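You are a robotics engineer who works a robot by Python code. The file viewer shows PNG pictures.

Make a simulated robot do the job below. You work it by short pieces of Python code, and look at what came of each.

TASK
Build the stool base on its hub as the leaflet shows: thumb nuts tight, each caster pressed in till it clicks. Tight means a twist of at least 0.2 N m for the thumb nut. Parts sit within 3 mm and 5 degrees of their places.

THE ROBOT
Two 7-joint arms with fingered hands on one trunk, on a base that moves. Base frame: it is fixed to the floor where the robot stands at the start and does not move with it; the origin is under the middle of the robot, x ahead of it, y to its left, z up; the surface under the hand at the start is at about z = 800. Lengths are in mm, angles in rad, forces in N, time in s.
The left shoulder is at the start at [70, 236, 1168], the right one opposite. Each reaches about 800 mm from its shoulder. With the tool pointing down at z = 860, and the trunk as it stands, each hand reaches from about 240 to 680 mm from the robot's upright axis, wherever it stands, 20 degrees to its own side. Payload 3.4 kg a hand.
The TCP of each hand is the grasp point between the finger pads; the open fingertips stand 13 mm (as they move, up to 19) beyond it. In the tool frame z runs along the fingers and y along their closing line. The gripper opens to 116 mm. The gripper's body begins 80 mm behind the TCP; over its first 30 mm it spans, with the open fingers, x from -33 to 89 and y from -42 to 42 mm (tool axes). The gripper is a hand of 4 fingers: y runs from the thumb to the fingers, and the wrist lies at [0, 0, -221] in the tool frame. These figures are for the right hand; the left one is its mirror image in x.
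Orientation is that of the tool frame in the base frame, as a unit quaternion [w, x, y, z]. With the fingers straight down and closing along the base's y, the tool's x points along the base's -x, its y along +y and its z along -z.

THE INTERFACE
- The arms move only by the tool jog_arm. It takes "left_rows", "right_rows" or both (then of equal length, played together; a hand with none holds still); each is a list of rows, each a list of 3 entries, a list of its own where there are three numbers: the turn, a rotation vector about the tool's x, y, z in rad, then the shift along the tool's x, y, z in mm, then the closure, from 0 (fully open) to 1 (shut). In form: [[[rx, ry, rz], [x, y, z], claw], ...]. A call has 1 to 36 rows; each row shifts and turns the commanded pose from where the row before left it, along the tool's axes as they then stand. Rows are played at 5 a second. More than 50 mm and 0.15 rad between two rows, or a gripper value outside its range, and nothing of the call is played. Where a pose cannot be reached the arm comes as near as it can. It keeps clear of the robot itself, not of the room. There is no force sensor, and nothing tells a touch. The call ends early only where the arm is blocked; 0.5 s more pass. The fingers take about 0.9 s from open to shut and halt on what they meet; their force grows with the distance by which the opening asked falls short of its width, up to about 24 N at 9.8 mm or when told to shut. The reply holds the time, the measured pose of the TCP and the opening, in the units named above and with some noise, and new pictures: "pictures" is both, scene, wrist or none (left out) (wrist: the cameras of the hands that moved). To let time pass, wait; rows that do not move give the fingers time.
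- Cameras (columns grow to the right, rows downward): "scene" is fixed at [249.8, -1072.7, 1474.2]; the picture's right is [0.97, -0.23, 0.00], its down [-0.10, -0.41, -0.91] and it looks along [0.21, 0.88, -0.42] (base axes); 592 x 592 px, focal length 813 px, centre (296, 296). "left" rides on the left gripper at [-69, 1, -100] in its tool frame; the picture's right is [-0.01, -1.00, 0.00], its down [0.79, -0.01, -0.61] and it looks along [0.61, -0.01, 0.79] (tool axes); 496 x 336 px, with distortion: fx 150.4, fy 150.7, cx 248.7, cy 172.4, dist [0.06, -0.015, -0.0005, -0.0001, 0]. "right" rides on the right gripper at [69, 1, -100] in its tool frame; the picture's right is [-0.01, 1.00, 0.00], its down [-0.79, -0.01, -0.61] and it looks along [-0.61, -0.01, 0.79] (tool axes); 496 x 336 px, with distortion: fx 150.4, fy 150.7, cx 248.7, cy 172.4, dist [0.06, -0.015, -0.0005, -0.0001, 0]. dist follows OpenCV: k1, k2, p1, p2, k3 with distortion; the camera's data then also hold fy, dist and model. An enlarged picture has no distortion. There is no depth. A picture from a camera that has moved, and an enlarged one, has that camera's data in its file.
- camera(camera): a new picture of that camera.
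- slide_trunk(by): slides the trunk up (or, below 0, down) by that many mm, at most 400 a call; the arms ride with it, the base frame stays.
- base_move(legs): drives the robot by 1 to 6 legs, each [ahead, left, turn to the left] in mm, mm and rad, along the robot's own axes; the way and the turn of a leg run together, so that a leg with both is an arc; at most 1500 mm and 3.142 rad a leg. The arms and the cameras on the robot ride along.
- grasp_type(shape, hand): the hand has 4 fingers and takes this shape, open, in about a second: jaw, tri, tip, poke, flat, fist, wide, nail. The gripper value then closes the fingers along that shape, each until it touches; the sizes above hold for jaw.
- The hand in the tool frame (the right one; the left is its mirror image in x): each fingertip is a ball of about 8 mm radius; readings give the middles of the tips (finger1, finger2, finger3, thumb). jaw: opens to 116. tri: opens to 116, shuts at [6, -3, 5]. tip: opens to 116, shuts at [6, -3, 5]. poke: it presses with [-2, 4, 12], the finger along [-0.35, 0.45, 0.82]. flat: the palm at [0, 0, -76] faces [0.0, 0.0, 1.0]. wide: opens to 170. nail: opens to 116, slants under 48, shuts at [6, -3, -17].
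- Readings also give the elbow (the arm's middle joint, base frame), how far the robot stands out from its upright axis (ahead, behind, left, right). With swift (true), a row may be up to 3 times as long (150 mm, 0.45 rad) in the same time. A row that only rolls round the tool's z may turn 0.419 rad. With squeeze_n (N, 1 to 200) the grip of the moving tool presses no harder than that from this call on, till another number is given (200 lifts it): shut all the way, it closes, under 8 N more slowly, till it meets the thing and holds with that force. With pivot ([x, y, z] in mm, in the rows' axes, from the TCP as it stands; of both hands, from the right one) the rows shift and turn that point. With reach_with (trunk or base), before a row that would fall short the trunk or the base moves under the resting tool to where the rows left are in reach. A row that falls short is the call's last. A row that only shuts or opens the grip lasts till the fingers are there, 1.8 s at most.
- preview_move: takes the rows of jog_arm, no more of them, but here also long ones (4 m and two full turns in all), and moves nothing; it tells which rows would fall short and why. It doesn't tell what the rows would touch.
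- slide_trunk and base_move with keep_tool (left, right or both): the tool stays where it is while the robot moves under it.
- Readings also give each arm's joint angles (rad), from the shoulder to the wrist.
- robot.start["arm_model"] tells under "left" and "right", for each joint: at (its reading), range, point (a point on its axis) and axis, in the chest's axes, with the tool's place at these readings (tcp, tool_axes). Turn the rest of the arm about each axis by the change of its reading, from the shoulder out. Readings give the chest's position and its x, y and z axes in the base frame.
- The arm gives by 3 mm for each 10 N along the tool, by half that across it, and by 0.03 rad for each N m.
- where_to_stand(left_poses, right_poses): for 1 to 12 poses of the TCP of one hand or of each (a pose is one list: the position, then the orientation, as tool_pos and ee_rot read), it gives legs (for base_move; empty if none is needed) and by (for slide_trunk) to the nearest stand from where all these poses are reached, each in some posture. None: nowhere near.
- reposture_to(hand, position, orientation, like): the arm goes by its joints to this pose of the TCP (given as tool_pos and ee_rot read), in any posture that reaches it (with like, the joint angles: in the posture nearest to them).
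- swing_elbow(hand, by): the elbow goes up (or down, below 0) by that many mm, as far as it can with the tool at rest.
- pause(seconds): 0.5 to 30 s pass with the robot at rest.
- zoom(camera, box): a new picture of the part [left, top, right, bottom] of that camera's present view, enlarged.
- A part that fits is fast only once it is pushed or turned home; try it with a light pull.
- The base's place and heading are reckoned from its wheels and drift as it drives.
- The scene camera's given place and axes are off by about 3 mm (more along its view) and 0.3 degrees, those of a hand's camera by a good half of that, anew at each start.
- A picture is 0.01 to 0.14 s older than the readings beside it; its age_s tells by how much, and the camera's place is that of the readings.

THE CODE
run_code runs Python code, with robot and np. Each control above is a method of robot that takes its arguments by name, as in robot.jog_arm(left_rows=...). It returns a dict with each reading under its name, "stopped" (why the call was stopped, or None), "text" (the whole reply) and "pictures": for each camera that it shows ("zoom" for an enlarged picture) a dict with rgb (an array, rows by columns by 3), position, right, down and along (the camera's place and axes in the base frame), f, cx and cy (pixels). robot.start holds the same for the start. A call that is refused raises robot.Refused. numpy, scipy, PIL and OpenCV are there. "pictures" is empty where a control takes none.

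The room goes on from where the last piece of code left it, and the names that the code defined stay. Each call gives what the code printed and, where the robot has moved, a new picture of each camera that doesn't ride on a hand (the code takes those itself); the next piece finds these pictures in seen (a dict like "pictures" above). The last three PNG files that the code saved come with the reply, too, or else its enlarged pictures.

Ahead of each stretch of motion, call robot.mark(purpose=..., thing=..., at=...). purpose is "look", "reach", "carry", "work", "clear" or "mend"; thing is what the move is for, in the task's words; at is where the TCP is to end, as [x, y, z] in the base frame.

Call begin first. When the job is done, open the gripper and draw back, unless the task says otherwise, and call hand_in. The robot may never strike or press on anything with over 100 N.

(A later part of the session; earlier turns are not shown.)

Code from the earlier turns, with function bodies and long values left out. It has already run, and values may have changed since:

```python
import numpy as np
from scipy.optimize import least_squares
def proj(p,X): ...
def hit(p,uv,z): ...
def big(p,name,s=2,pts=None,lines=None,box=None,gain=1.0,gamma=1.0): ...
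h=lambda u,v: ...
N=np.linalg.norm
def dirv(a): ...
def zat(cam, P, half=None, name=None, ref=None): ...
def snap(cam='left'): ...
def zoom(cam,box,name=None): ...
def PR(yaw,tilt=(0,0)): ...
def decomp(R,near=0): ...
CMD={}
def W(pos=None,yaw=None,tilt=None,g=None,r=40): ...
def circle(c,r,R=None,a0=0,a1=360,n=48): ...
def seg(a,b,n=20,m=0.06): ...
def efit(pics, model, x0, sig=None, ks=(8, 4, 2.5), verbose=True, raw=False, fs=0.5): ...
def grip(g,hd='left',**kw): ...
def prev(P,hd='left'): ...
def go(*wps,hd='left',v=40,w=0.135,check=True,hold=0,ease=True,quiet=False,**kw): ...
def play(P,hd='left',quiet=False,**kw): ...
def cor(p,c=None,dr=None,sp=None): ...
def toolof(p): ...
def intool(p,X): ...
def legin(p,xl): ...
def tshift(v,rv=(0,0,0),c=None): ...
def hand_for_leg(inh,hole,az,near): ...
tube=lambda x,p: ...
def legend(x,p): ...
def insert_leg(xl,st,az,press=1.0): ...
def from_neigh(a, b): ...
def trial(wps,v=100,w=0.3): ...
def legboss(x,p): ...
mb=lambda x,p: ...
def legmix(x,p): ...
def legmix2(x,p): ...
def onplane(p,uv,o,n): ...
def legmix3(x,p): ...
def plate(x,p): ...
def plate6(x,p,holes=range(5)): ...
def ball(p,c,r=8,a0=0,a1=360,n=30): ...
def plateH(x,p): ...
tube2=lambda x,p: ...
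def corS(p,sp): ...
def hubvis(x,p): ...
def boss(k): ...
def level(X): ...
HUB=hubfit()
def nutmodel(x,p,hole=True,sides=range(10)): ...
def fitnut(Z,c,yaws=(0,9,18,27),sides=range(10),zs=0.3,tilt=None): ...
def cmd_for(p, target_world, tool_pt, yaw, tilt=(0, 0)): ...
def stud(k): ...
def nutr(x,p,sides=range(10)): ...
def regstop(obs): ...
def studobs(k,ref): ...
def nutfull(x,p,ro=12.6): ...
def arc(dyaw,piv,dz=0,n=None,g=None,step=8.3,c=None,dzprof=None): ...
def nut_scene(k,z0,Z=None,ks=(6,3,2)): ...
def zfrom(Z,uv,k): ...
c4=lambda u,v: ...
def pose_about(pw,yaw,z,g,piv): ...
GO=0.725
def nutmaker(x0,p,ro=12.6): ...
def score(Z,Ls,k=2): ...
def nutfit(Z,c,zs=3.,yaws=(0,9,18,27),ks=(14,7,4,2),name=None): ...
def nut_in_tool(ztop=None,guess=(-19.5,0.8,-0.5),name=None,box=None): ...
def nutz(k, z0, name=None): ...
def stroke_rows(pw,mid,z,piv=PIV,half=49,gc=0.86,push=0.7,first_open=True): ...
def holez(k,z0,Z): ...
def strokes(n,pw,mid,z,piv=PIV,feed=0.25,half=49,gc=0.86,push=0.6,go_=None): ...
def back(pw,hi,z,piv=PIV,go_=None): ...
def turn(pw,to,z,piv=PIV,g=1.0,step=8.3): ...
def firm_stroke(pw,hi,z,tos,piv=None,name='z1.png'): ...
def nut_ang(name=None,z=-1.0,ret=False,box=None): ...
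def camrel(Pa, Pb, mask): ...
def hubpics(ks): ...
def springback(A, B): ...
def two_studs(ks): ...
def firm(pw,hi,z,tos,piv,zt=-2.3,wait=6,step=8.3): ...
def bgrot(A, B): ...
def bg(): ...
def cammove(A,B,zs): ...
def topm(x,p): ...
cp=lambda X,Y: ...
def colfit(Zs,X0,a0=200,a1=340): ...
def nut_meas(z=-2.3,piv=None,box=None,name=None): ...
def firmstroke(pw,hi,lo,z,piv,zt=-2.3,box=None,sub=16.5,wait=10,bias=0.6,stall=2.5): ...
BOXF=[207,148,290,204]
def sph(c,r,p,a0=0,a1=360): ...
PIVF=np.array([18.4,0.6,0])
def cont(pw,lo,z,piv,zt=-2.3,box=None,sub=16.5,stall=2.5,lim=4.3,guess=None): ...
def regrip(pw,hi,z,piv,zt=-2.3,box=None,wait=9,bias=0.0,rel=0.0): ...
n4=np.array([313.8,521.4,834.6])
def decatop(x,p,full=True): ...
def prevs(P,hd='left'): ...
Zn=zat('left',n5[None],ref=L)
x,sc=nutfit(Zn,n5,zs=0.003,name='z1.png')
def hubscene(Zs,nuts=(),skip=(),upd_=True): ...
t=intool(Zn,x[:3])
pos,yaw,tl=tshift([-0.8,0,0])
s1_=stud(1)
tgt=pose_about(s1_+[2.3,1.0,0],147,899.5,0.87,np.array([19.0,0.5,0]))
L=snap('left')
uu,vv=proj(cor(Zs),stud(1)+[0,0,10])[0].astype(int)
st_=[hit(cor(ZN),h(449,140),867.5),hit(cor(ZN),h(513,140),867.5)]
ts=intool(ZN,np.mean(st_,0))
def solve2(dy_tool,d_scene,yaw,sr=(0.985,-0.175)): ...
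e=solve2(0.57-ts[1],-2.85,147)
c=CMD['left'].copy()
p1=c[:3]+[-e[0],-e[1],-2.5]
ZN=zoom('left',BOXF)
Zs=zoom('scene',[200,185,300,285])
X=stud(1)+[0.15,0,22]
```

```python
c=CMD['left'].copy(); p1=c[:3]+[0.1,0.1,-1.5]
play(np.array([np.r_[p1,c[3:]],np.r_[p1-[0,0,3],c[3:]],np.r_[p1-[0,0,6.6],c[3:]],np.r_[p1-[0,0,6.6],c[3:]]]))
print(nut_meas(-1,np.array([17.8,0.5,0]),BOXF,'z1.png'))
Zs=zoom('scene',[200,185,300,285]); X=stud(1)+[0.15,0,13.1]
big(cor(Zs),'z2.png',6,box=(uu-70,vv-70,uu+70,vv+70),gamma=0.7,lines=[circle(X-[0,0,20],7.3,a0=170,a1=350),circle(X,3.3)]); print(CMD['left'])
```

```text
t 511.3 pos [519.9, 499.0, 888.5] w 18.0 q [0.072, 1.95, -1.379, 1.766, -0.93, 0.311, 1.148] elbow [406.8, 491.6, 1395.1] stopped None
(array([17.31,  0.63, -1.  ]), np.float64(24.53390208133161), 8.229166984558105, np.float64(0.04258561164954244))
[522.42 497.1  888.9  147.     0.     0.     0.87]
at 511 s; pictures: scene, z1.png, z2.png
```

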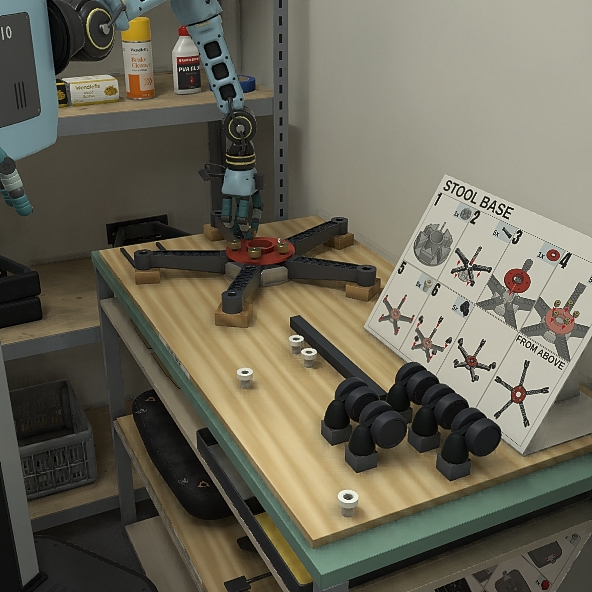

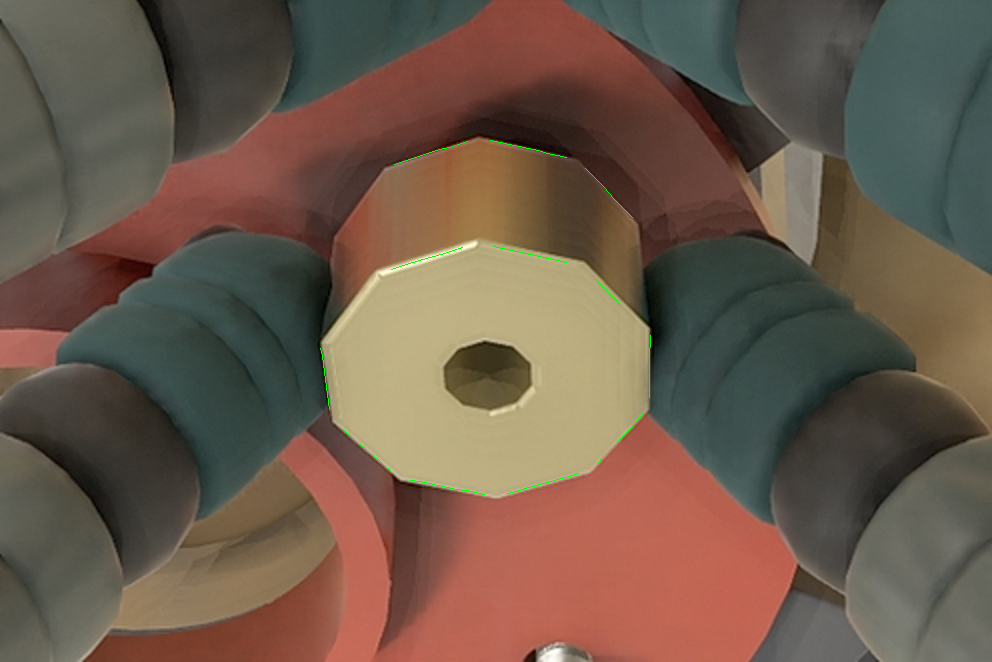

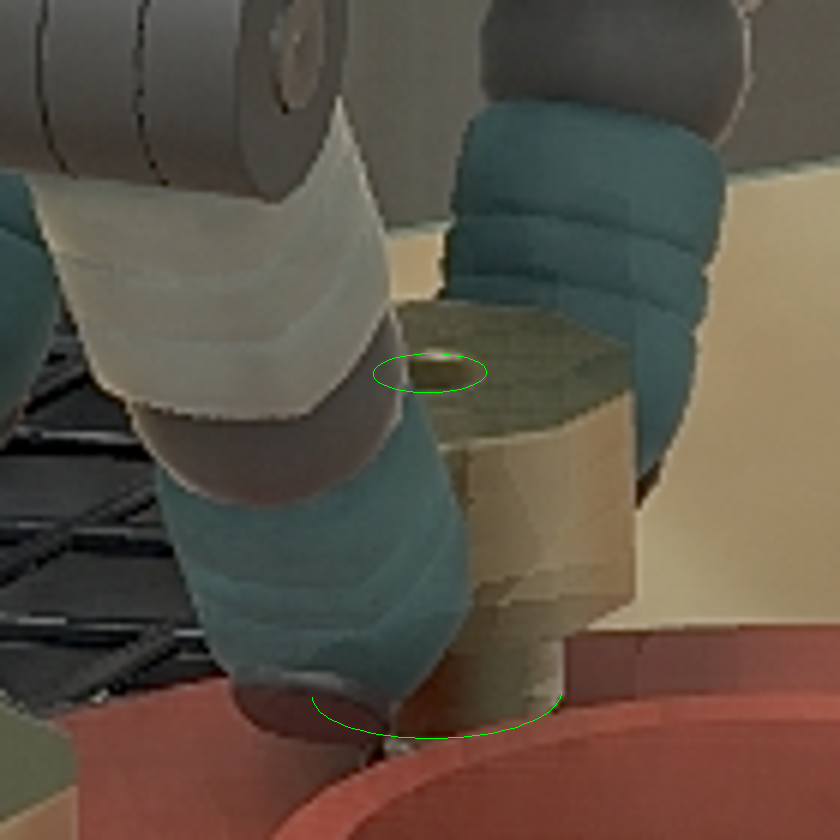

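```python
c=CMD['left'].copy(); pw1=c[:3]+PR(c[3]).apply([17.1,0.63,0]); print(pw1)
robot.mark(purpose='work',thing='thumb nut',at=[float(c[0]),float(c[1]),883.0])
piv0=np.array([17.4,0.6,0])
P=[pose_about(pw1,147,887.9,0.87,piv0)]+[pose_about(pw1,147-94*f,887.1,0.87,piv0) for f in (.1,.3,.55,.8,1.)]
print(prev(np.array([pose_about(pw1,150-98*f,884,0.87,piv0) for f in np.linspace(0,1,14)[1:]])))
play(np.array(P),swift=True)
t,w,sc,lag=nut_meas(-2,PIVF,BOXF); print(t,w,sc); print(holez(1,889.3,nutz(1,889.3)))
if sc>4 and N(t[:2]-piv0[:2])<2.5:
    pw1=pw1+0.5*PR(53).apply(np.r_[t[:2]-piv0[:2],0])
    z=strokes(6,pw1,101,887.2,piv=PIVF,half=49,gc=0.89)
    print(nut_meas(-2.3,PIVF,BOXF,'z1.png')); print(holez(1,887.8,nutz(1,887.8,'z2.png')),z)
```

```text
[536.42 487.26 888.9 ]
every row is in reach
t 513.1 pos [545.6, 502.7, 886.4] w 18.0 q [0.452, 1.901, -1.588, 1.667, -1.107, 0.487, -0.424] elbow [387.3, 513.6, 1369.4] stopped None
[16.41  0.58 -2.  ] 12.641419271587186 5.340083599090576
[ -0.01 889.58]
t 539.2 pos [547.9, 503.0, 885.4] w 17.8 q [0.48, 1.885, -1.609, 1.649, -1.117, 0.497, -0.442] elbow [391.2, 517.0, 1369.8] stopped None took 26.1
(array([18.55,  1.1 , -0.99]), np.float64(29.145558746225536), 6.560981750488281, np.float64(-0.2940687430942148))
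[ -0.1  887.99] 885.7
at 539 s; pictures: scene, z1.png, z2.png
```

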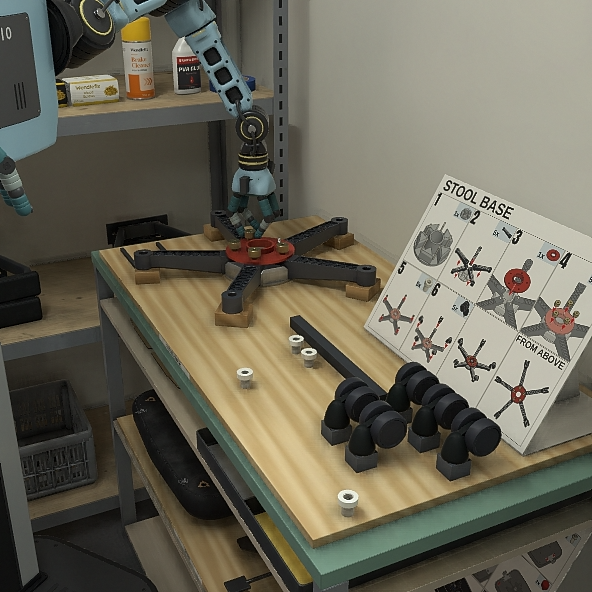

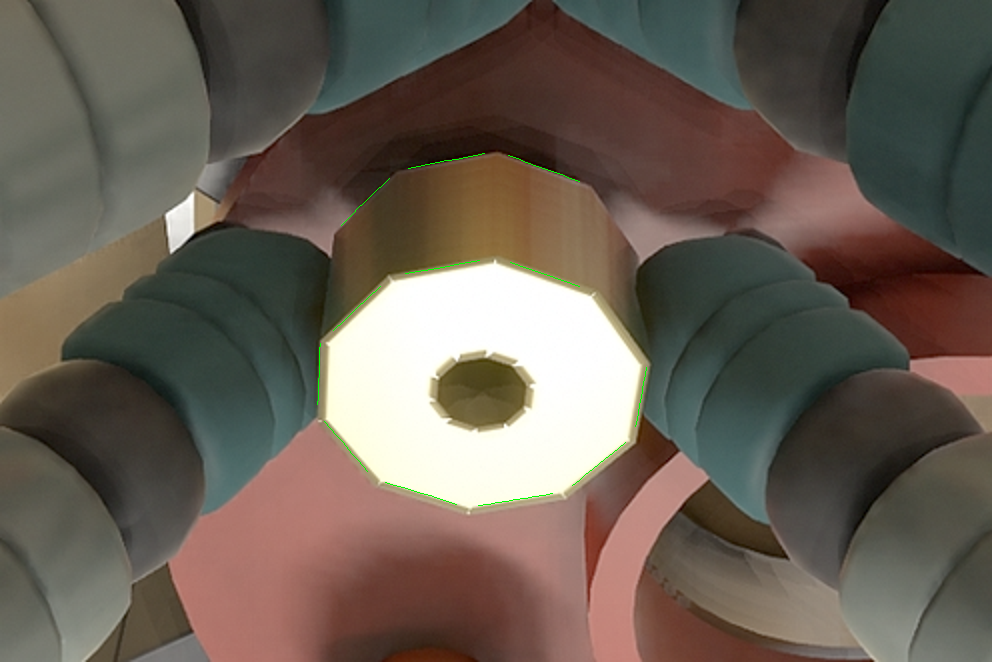

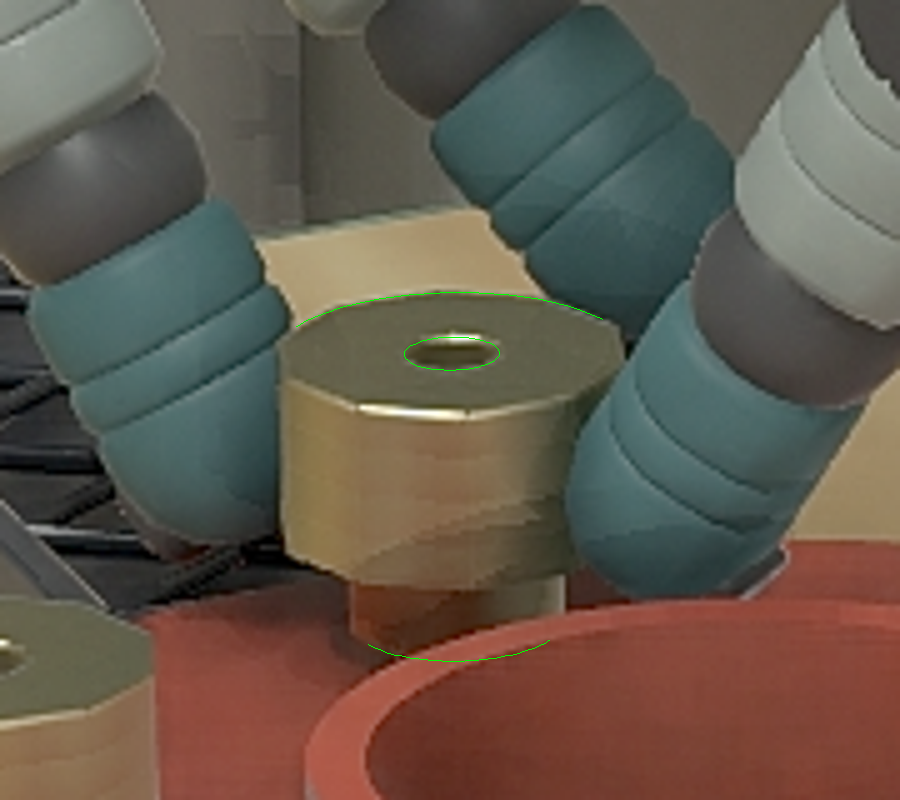

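```python
z=strokes(7,pw1,101,885.6,piv=PIVF,half=49,gc=0.89,feed=0.26)
print(nut_meas(-2.3,PIVF,BOXF,'z1.png')); print(holez(1,886.2,nutz(1,886.2,'z2.png')),z)
```

```text
t 579.9 pos [545.8, 501.9, 881.3] w 16.8 q [0.518, 1.881, -1.635, 1.646, -1.133, 0.508, -0.436] elbow [384.4, 517.5, 1363.8] stopped None took 40.7
(array([16.67,  1.45, -2.31]), np.float64(33.81674756223737), 4.583333492279053, np.float64(-0.4020828448426812))
[ -0.54 885.96] 883.78
at 580 s; pictures: scene, z1.png, z2.png
```

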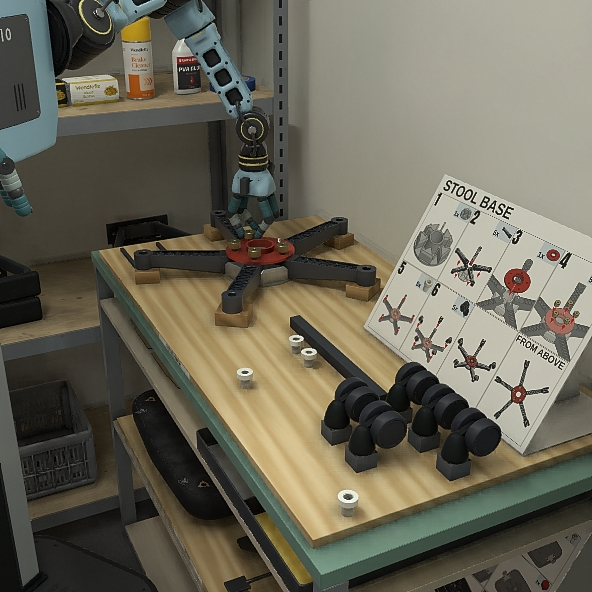

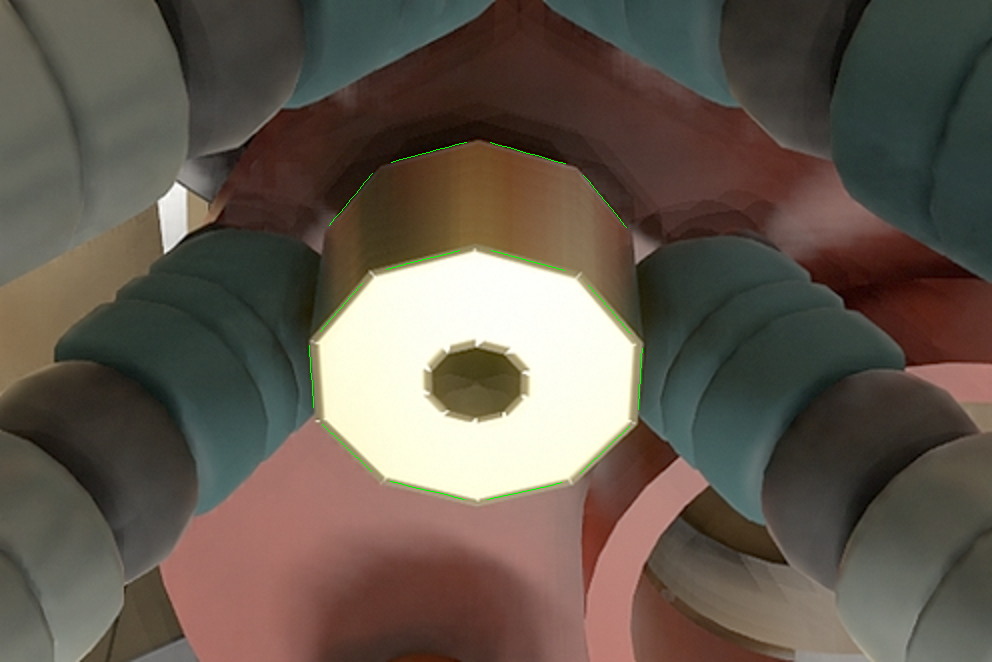

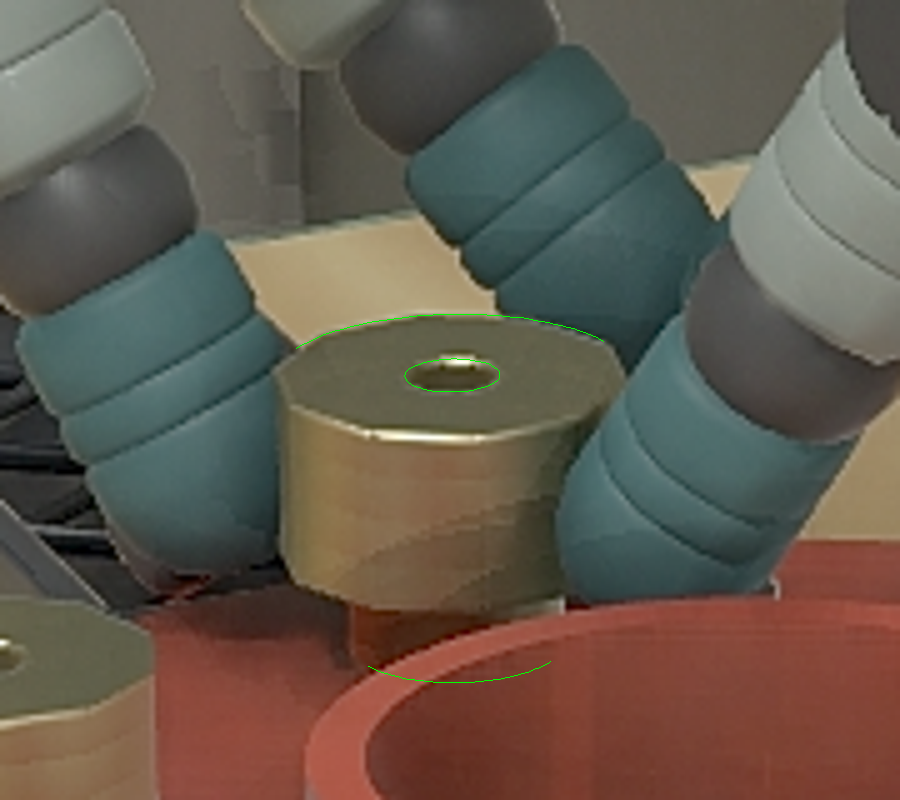

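```python
regrip(pw1,150,883.6,PIVF,box=BOXF,bias=0.3)
print(cont(pw1,52,883.6,PIVF,box=BOXF,lim=4.3,sub=16.5,stall=-5),pw1); print(holez(1,885.9,nutz(1,885.9)))
```

```text
open at 124.0 [18.52  1.47 -2.3 ] w 34.6 sc 6.7 lag 0.08 [527.4, 504.5, 881.9] [526.94 503.24 883.6 ]
now [15.92  0.68 -4.04] w 33.8 sc 8.2 lag -0.05
  yaw 107.5 [15.83  0.59 -4.06] w 18.3 adv 15.5 sc 8.5 lag 0.24 586.6 [529.6, 505.0, 882.7] [530.95 505.04 883.6 ]
  yaw 91.0 [16.91  0.57 -2.3 ] w 0.4 adv 17.9 sc 6.1 lag -0.07 587.5 [535.0, 505.3, 881.5] [536.19 505.72 883.6 ]
  yaw 74.5 [16.65  0.6  -2.3 ] w 19.5 adv 16.8 sc 6.8 lag 0.06 588.5 [539.0, 504.9, 881.0] [541.41 504.88 883.6 ]
  yaw 58.0 [16.55  0.63 -2.3 ] w 5.0 adv 14.5 sc 6.8 lag 0.25 589.4 [543.4, 503.4, 881.6] [546.17 502.59 883.6 ]
(np.float64(64.7), True) [535.9  487.31 888.9 ]
[ -0.09 885.68]
at 589 s; pictures: scene, z1.png
```

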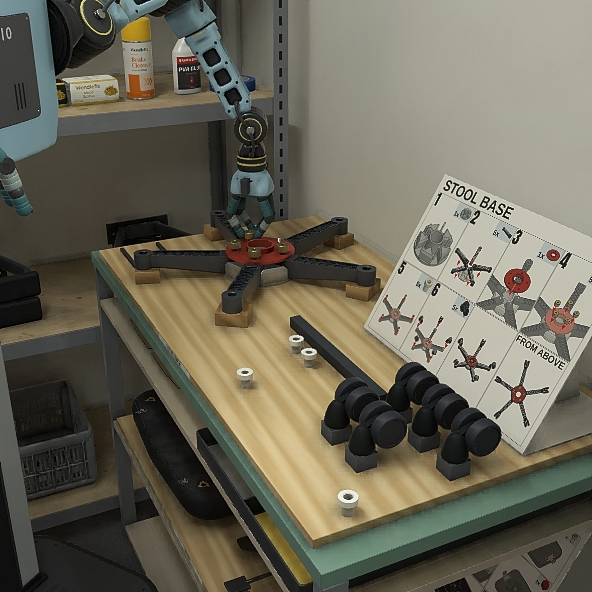

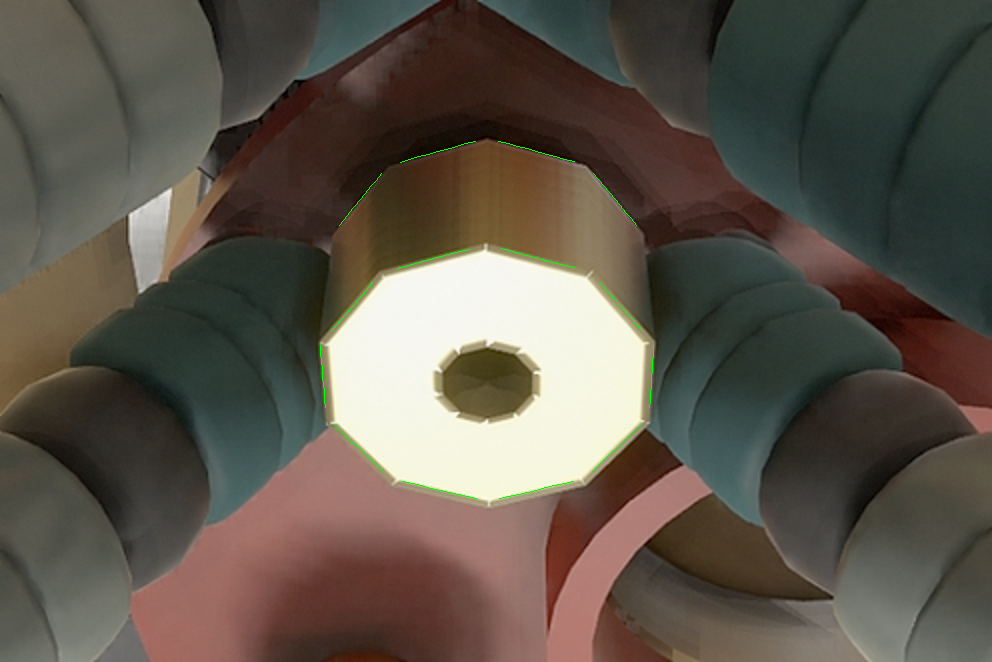

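```python
regrip(pw1,150,884.4,PIVF,zt=-3,box=BOXF,bias=0.3)
print(cont(pw1,52,884.4,PIVF,zt=-3,box=BOXF,lim=4.3,sub=16.5,stall=-5),pw1); print(holez(1,885.7,nutz(1,885.7)))
```

```text
open at 131.0 [16.36  0.16 -3.01] w 4.8 sc 6.5 lag 0.07 [523.1, 502.8, 884.5] [524.28 501.58 884.4 ]
now [20.6   1.06 -2.99] w 5.0 sc 8.1 lag 0.03
  yaw 114.5 [20.73  0.84 -3.  ] w 25.4 adv 15.6 sc 8.4 lag 0.23 597.5 [526.5, 508.5, 882.2] [527.61 506.35 884.4 ]
  yaw 98.0 [20.75  0.89 -3.  ] w 8.7 adv 16.6 sc 8.0 lag 0.06 600.8 [532.4, 510.8, 883.3] [532.72 507.67 884.4 ]
  yaw 81.5 [20.85  0.79 -3.  ] w 28.2 adv 16.5 sc 8.1 lag 0.26 604.3 [538.3, 510.2, 883.0] [538.   507.48 884.4 ]
  yaw 65.0 [20.71  0.69 -3.  ] w 11.9 adv 16.3 sc 6.6 lag 0.13 607.7 [544.1, 509.1, 882.5] [543.01 505.79 884.4 ]
(np.float64(65.1), True) [534.7  489.36 888.9 ]
[ -0.55 885.71]
at 611 s; pictures: scene, z1.png
```

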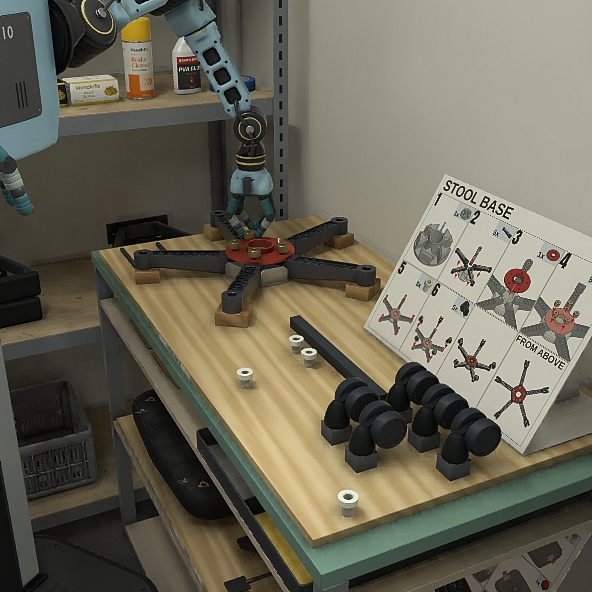

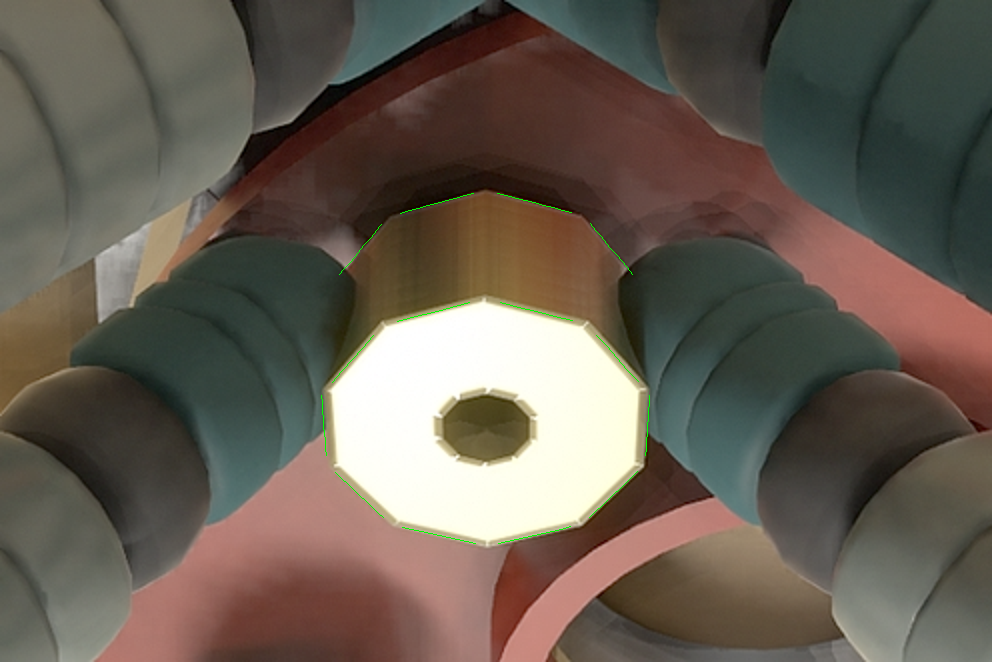

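```python
regrip(pw1,150,884.4,PIVF,zt=-3,box=BOXF,bias=0.6)
print(cont(pw1,52,884.4,PIVF,zt=-3,box=BOXF,lim=4.3,sub=16.5,stall=-5),pw1); print(holez(1,885.7,nutz(1,885.7)))
```

```text
open at 137.7 [18.47  0.66 -3.  ] w 12.7 sc 7.8 lag 0.03 [519.5, 502.2, 881.8] [521.5 502.2 884.4]
now [20.76  0.4  -3.  ] w 11.6 sc 7.7 lag -0.16
  yaw 121.2 [20.83  0.41 -3.  ] w 32.5 adv 15.1 sc 7.7 lag 0.15 621.3 [523.3, 508.2, 883.1] [525.26 505.73 884.4 ]
  yaw 104.7 [21.1   0.32 -3.  ] w 15.5 adv 17.0 sc 7.4 lag 0.16 622.3 [528.6, 509.9, 882.5] [530.19 507.63 884.4 ]
  yaw 88.2 [21.45  0.18 -3.  ] w 35.0 adv 16.5 sc 7.1 lag 0.09 625.7 [534.6, 510.5, 883.1] [535.45 508.05 884.4 ]
  yaw 71.7 [21.47  0.07 -3.  ] w 18.8 adv 16.2 sc 7.3 lag 0.27 627.1 [540.6, 511.4, 882.7] [540.62 506.95 884.4 ]
  yaw 55.2 [21.61 -0.08 -3.01] w 4.3 adv 14.6 sc 5.9 lag 0.36 628.1 [546.2, 508.3, 882.3] [545.27 504.44 884.4 ]
(np.float64(79.4), True) [534.27 489.68 888.9 ]
[ -0.57 885.22]
at 628 s; pictures: scene, z1.png
```

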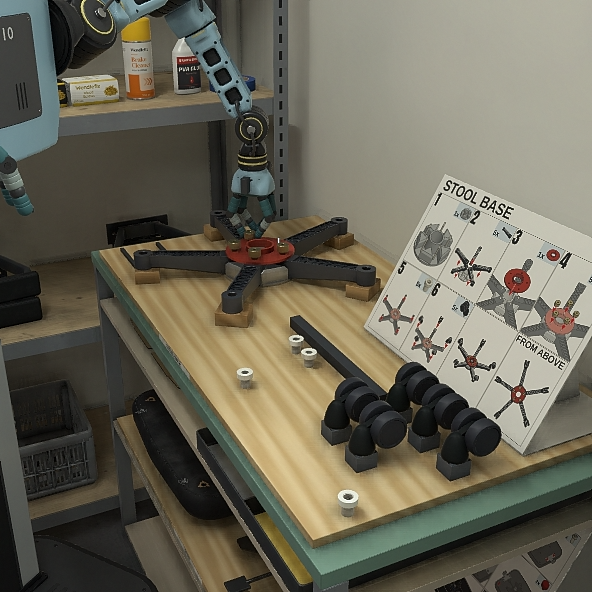

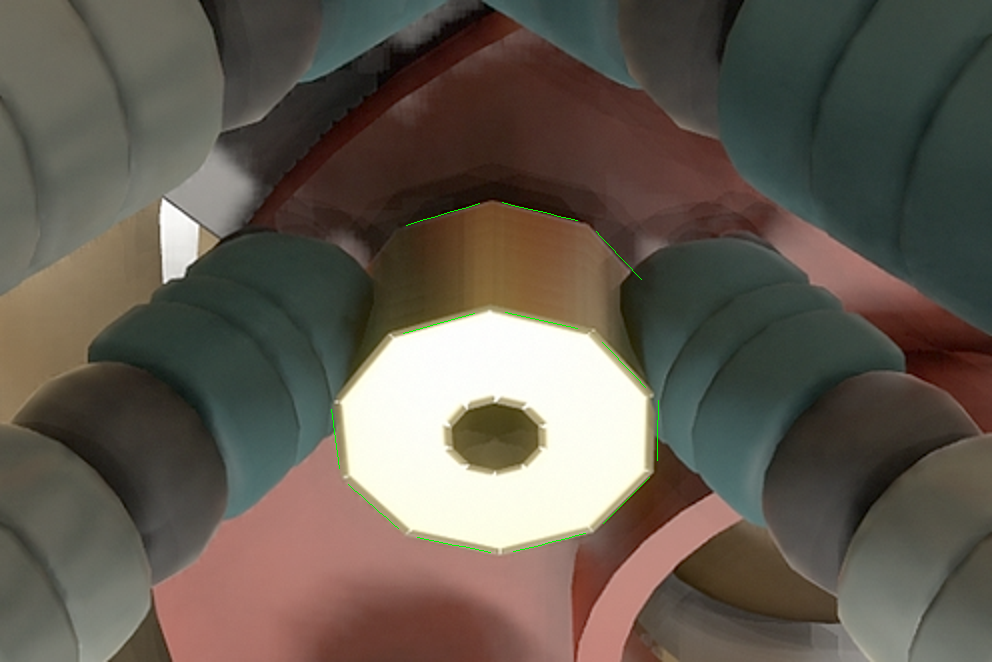

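```python
regrip(pw1,150,884.4,PIVF,zt=-3,box=BOXF,bias=0.4)
print(cont(pw1,52,884.4,PIVF,zt=-3,box=BOXF,lim=4.6,sub=12,stall=2.0),pw1); print(holez(1,885.5,nutz(1,885.5)))
```

```text
open at 130.3 [19.4   0.86 -3.  ] w 3.9 sc 6.5 lag 0.10 [521.0, 504.8, 882.9] [522.82 504.09 884.4 ]
now [20.65  0.68 -3.01] w 3.7 sc 7.1 lag -0.15
  yaw 118.3 [21.03  0.49 -3.  ] w 32.0 adv 7.7 sc 7.8 lag 0.19 640.6 [522.3, 508.4, 883.8] [526.26 505.53 884.4 ]
  yaw 106.3 [21.57  0.43 -3.  ] w 23.1 adv 8.9 sc 7.9 lag 0.43 644.1 [527.8, 511.8, 881.9] [529.86 506.87 884.4 ]
  yaw 94.3 [21.74  0.5  -3.  ] w 14.4 adv 8.7 sc 7.7 lag 0.83 647.4 [532.8, 511.1, 882.4] [533.67 507.44 884.4 ]
  yaw 82.3 [19.03  0.23 -2.99] w 14.0 adv 0.4 sc 8.3 lag 0.24 650.9 [537.1, 508.8, 883.1] [537.51 507.2  884.4 ]
  yaw 70.3 [18.46  0.04 -3.  ] w 6.8 adv 7.1 sc 7.4 lag 0.68 654.4 [540.7, 507.4, 882.4] [541.22 506.17 884.4 ]
  yaw 58.3 [18.01 -0.21 -3.  ] w 34.4 adv 8.5 sc 6.1 lag 0.64 657.9 [543.6, 505.2, 883.5] [544.63 504.39 884.4 ]
(np.float64(41.3), True) [534.46 489.04 888.9 ]
[ -0.53 885.21]
at 661 s; pictures: scene, z1.png
```

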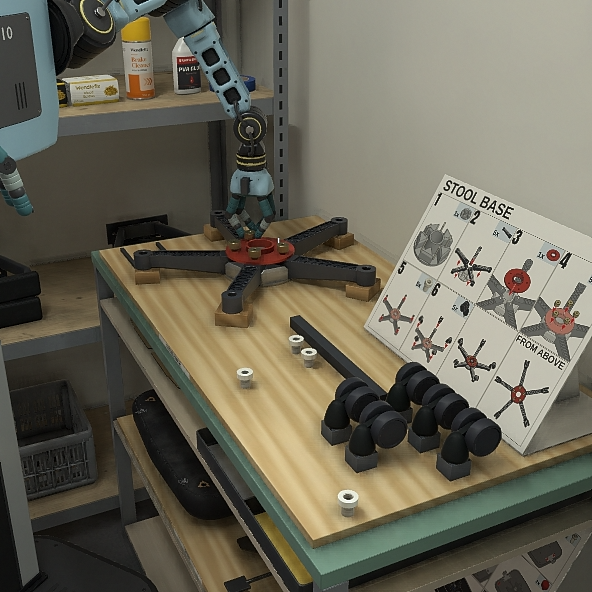

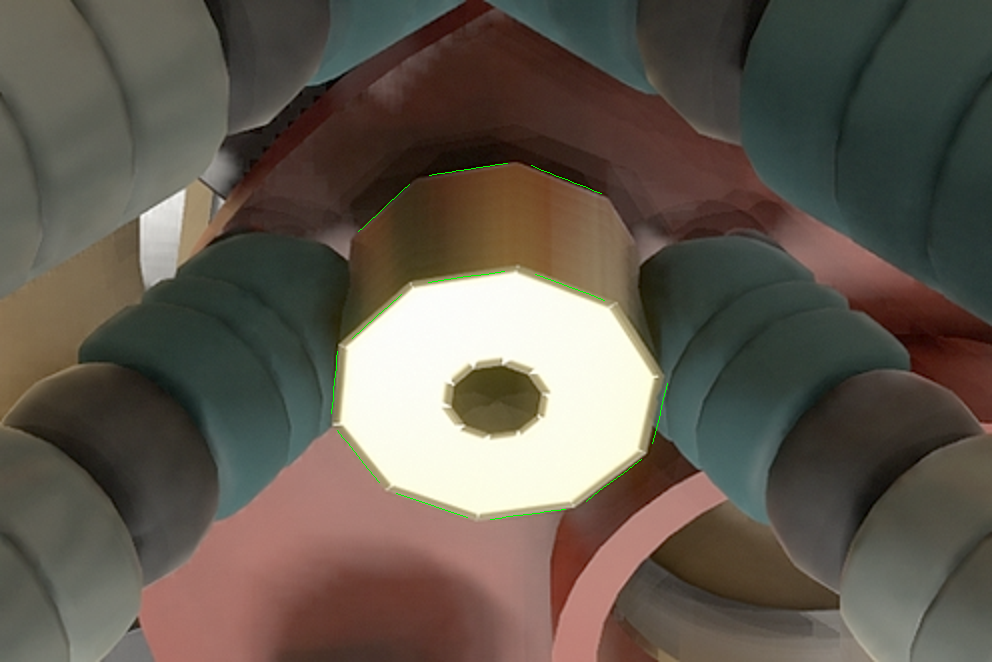

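```python
robot.mark(purpose='clear',thing='thumb nut',at=[float(CMD['left'][0]),float(CMD['left'][1]),922.0])
A2=bg(); r=grip(GO); print(nut_meas(-3,PIVF,BOXF))
L=snap('left'); big(cor(L),'l.png',2,pts=[n4])
Z=zat('left',np.array([n4+[-30,-60,0],n4+[-30,90,0],n4+[60,60,0]]),ref=L); big(cor(Z),'z1.png',2,pts=[n4],gamma=0.7)
Zb=zoom('scene',[105,225,205,325]); big(cor(Zb),'z2.png',2,pts=[n4],gamma=0.7)
```

```text
t 666.9 pos [543.0, 504.8, 883.0] w 32.3 q [0.515, 1.89, -1.648, 1.66, -1.145, 0.487, -0.309] elbow [388.2, 514.6, 1368.7] stopped None
[[-19.6, 24.0, 4.7], [18.5, 25.1, 4.3], [18.4, -24.9, 5.7], [-19.0, -24.1, 5.1]]
(array([16.94, -0.33, -3.  ]), np.float64(35.6541666061237), 6.358491897583008, np.float64(0.040730252691105306))
at 667 s; pictures: scene, l.png, z1.png, z2.png
```

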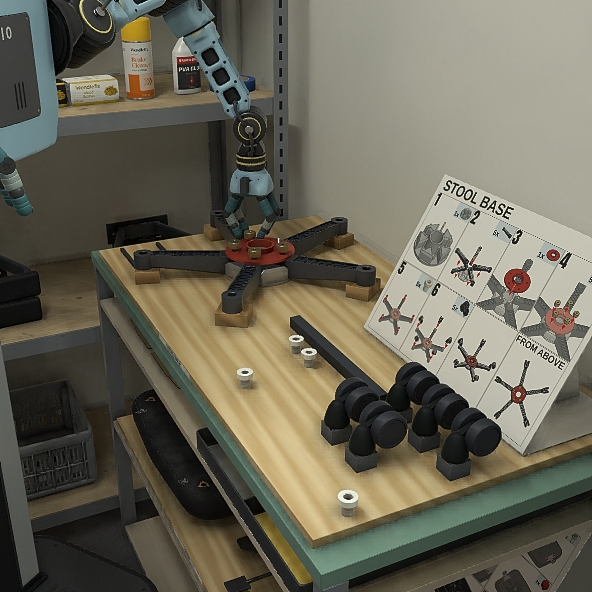

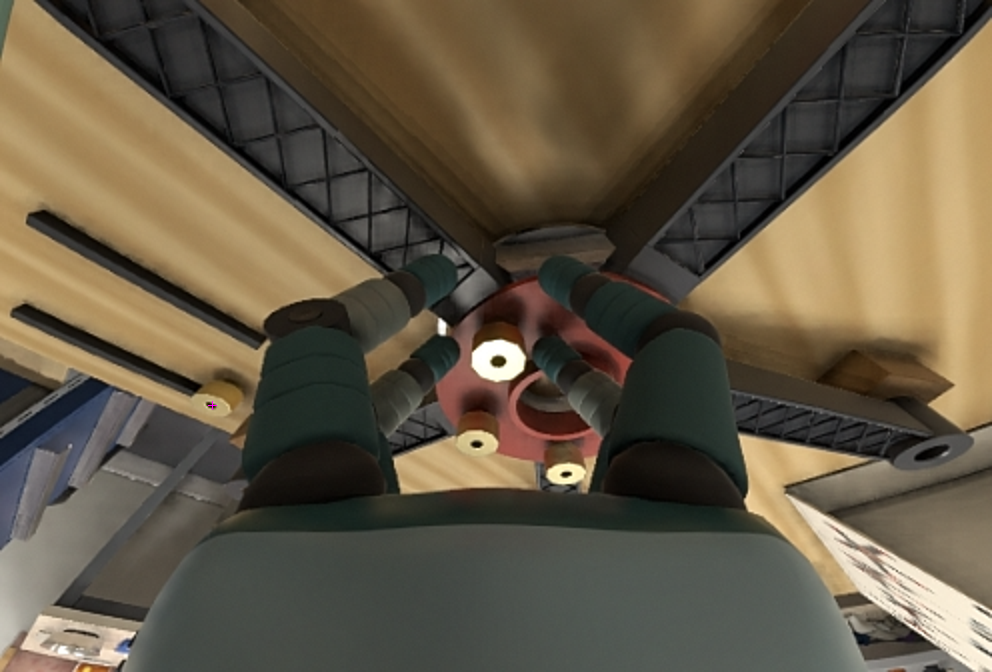

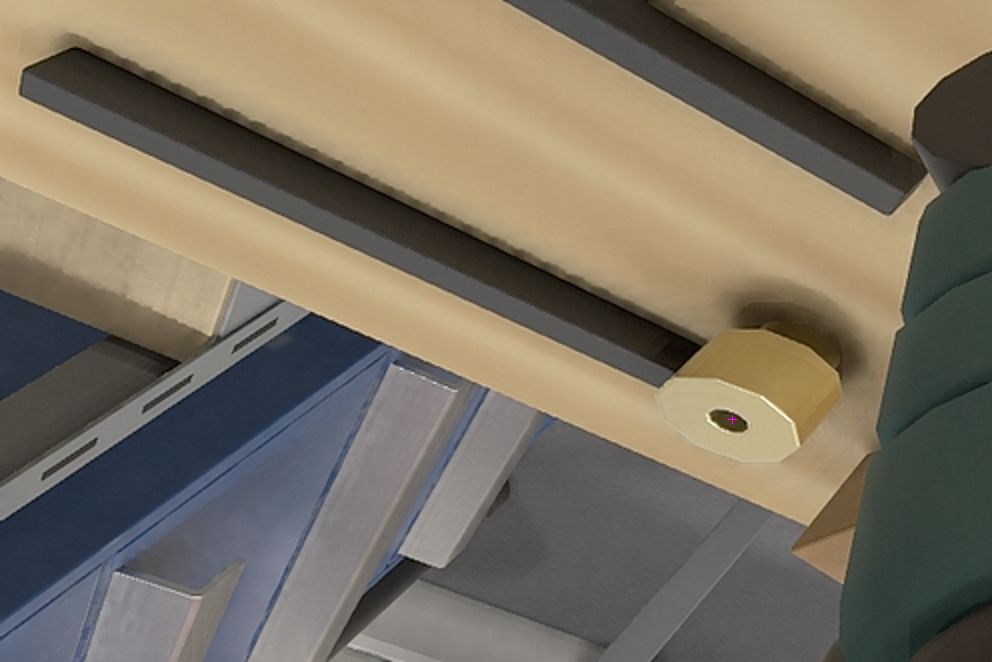

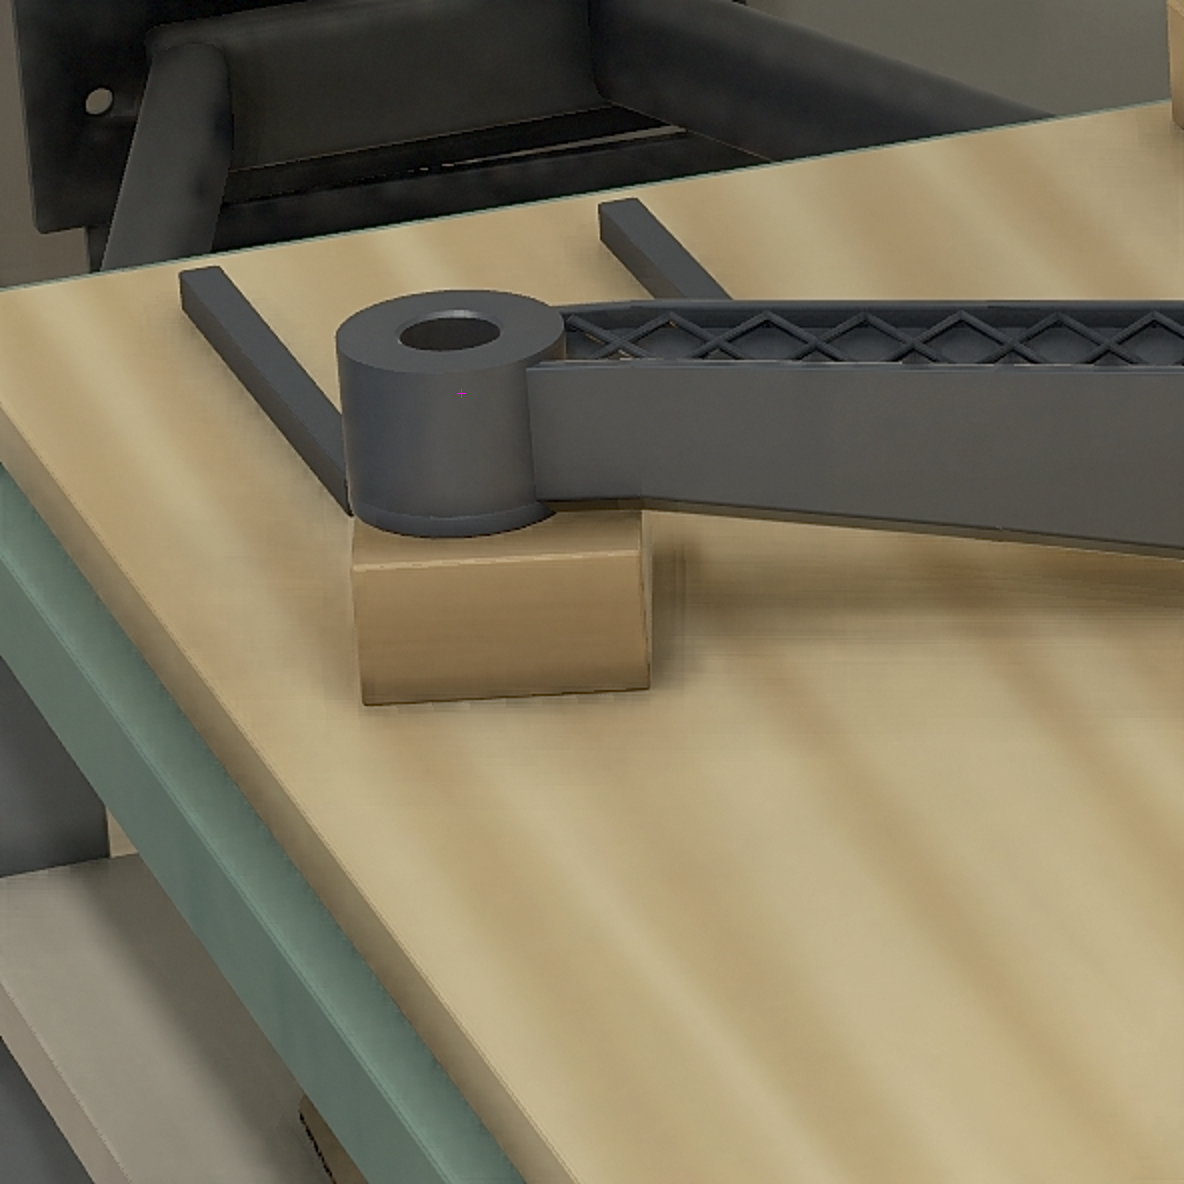

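```python
print('scene near end bottom-left',hit(cor(Zb),h(349,515),814.8)-n4,'far end bottom-left',hit(cor(Zb),h(183,305),814.8)-n4)
for z in (820,821,822): print(z,hit(cor(Zb),h(181,271),z)-n4,hit(cor(Zb),h(219,266),z)-n4)
print('hand: bottom edge',hit(cor(Z),h(76,47),814.8)-n4,hit(cor(Z),h(700,342),814.8)-n4)
print('bar2',hit(cor(Z),h(927,168),814.8)-n4,hit(cor(Z),h(890,214),821)-n4)
print('block corner',hit(cor(Z),h(868,453),814.8)-n4,hit(cor(Z),h(794,550),838)-n4)
Zn=zat('left',n4[None],ref=L); x,sc=nutfit(Zn,n4,zs=0.003,name='z1.png'); print(x,sc)
```

```text
scene near end bottom-left [-21.27  -3.01 -19.8 ] far end bottom-left [-43.65 105.31 -19.8 ]
820 [-43.33 109.27 -14.6 ] [-36.36 110.15 -14.6 ]
821 [-43.4  106.67 -13.6 ] [-36.44 107.55 -13.6 ]
822 [-43.46 104.06 -12.6 ] [-36.51 104.94 -12.6 ]
hand: bottom edge [-38.   105.98 -19.8 ] [-16.83  11.71 -19.8 ]
bar2 [ 63.69  15.22 -19.8 ] [ 55.75  13.14 -13.6 ]
block corner [-19.25 -27.38 -19.8 ] [-23.33 -29.06   3.4 ]
[312.9  521.55 834.6   20.8 ] 6.733619213104248
at 667 s; pictures: z1.png
```

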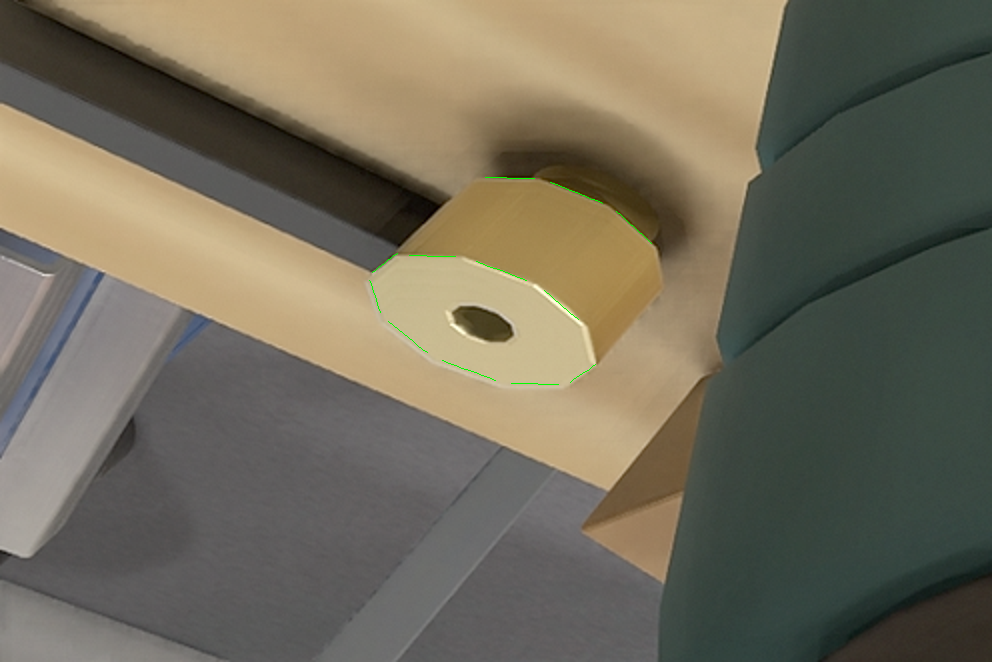

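```python
n4=np.array([313.4,521.4,834.6])
hov=pose_about(n4+[2,1.5,0],112,886,GO,PIVF); c=CMD['left']
wps=[W([c[0],c[1],922],r=20),W([hov[0],hov[1],915],yaw=112,r=25),W(hov[:3])]
print(trial(wps+[W(hov[:3]-[0,0,25]),W(hov[:3]-[0,0,52])],v=38,w=0.135))
```

```text
(10, 'every row is in reach')
at 667 s; pictures: scene
```

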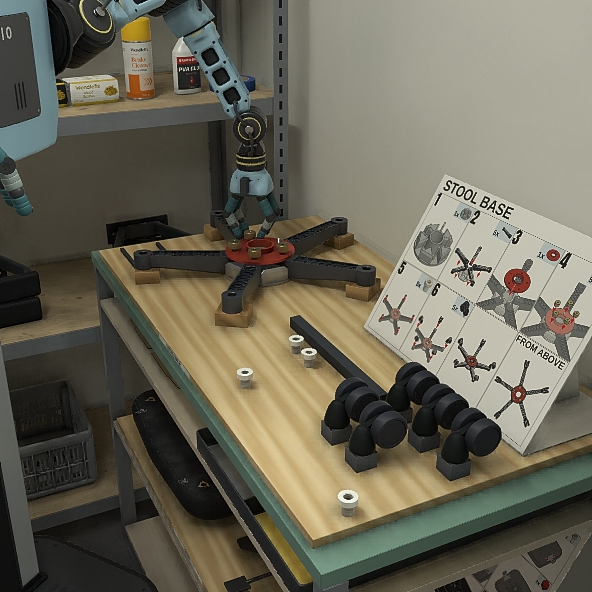

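```python
robot.mark(purpose='reach',thing='thumb nut',at=[float(hov[0]),float(hov[1]),836.0])
hov[2]=872; wps=[W([c[0],c[1],922],r=20),W([hov[0],hov[1],915],yaw=112,r=25),W(hov[:3])]
go(*wps,v=36,hold=1)
L=snap('left'); big(L,'l.png',2)
Zn=zat('left',n4[None],ref=L); x,sc=nutfit(Zn,n4,zs=0.003,name='z1.png'); print(x,sc,intool(Zn,x[:3]),decomp(toolof(Zn)[1],110))
Zs=zoom('scene',[208,205,308,305]); hubscene(Zs,nuts=(1,2,3,4)); big(cor(Zs),'z2.png',2,pts=[stud(0)]+[stud(k)+[0,0,9.1] for k in (1,2,3,4)],gamma=0.7)
```

```text
t 669.7 pos [306.9, 539.3, 872.1] w 32.3 q [0.36, 1.97, -2.19, 2.096, -1.002, -0.262, 0.309] elbow [369.9, 519.6, 1391.6] stopped None
[314.23 521.41 834.6   21.44] 5.704967498779297 [18.14 -1.15 37.25] (np.float64(111.85658004616334), array([-0.09, -0.04]))
0 [0.78]
1 [ -1.01 885.43]
2 [ -0.24 885.18]
3 [  0.54 885.37]
4 [  0.26 885.78]
hub [543.07 436.32  29.39] 5.653954645980775
at 670 s; pictures: scene, l.png, z1.png, z2.png
```

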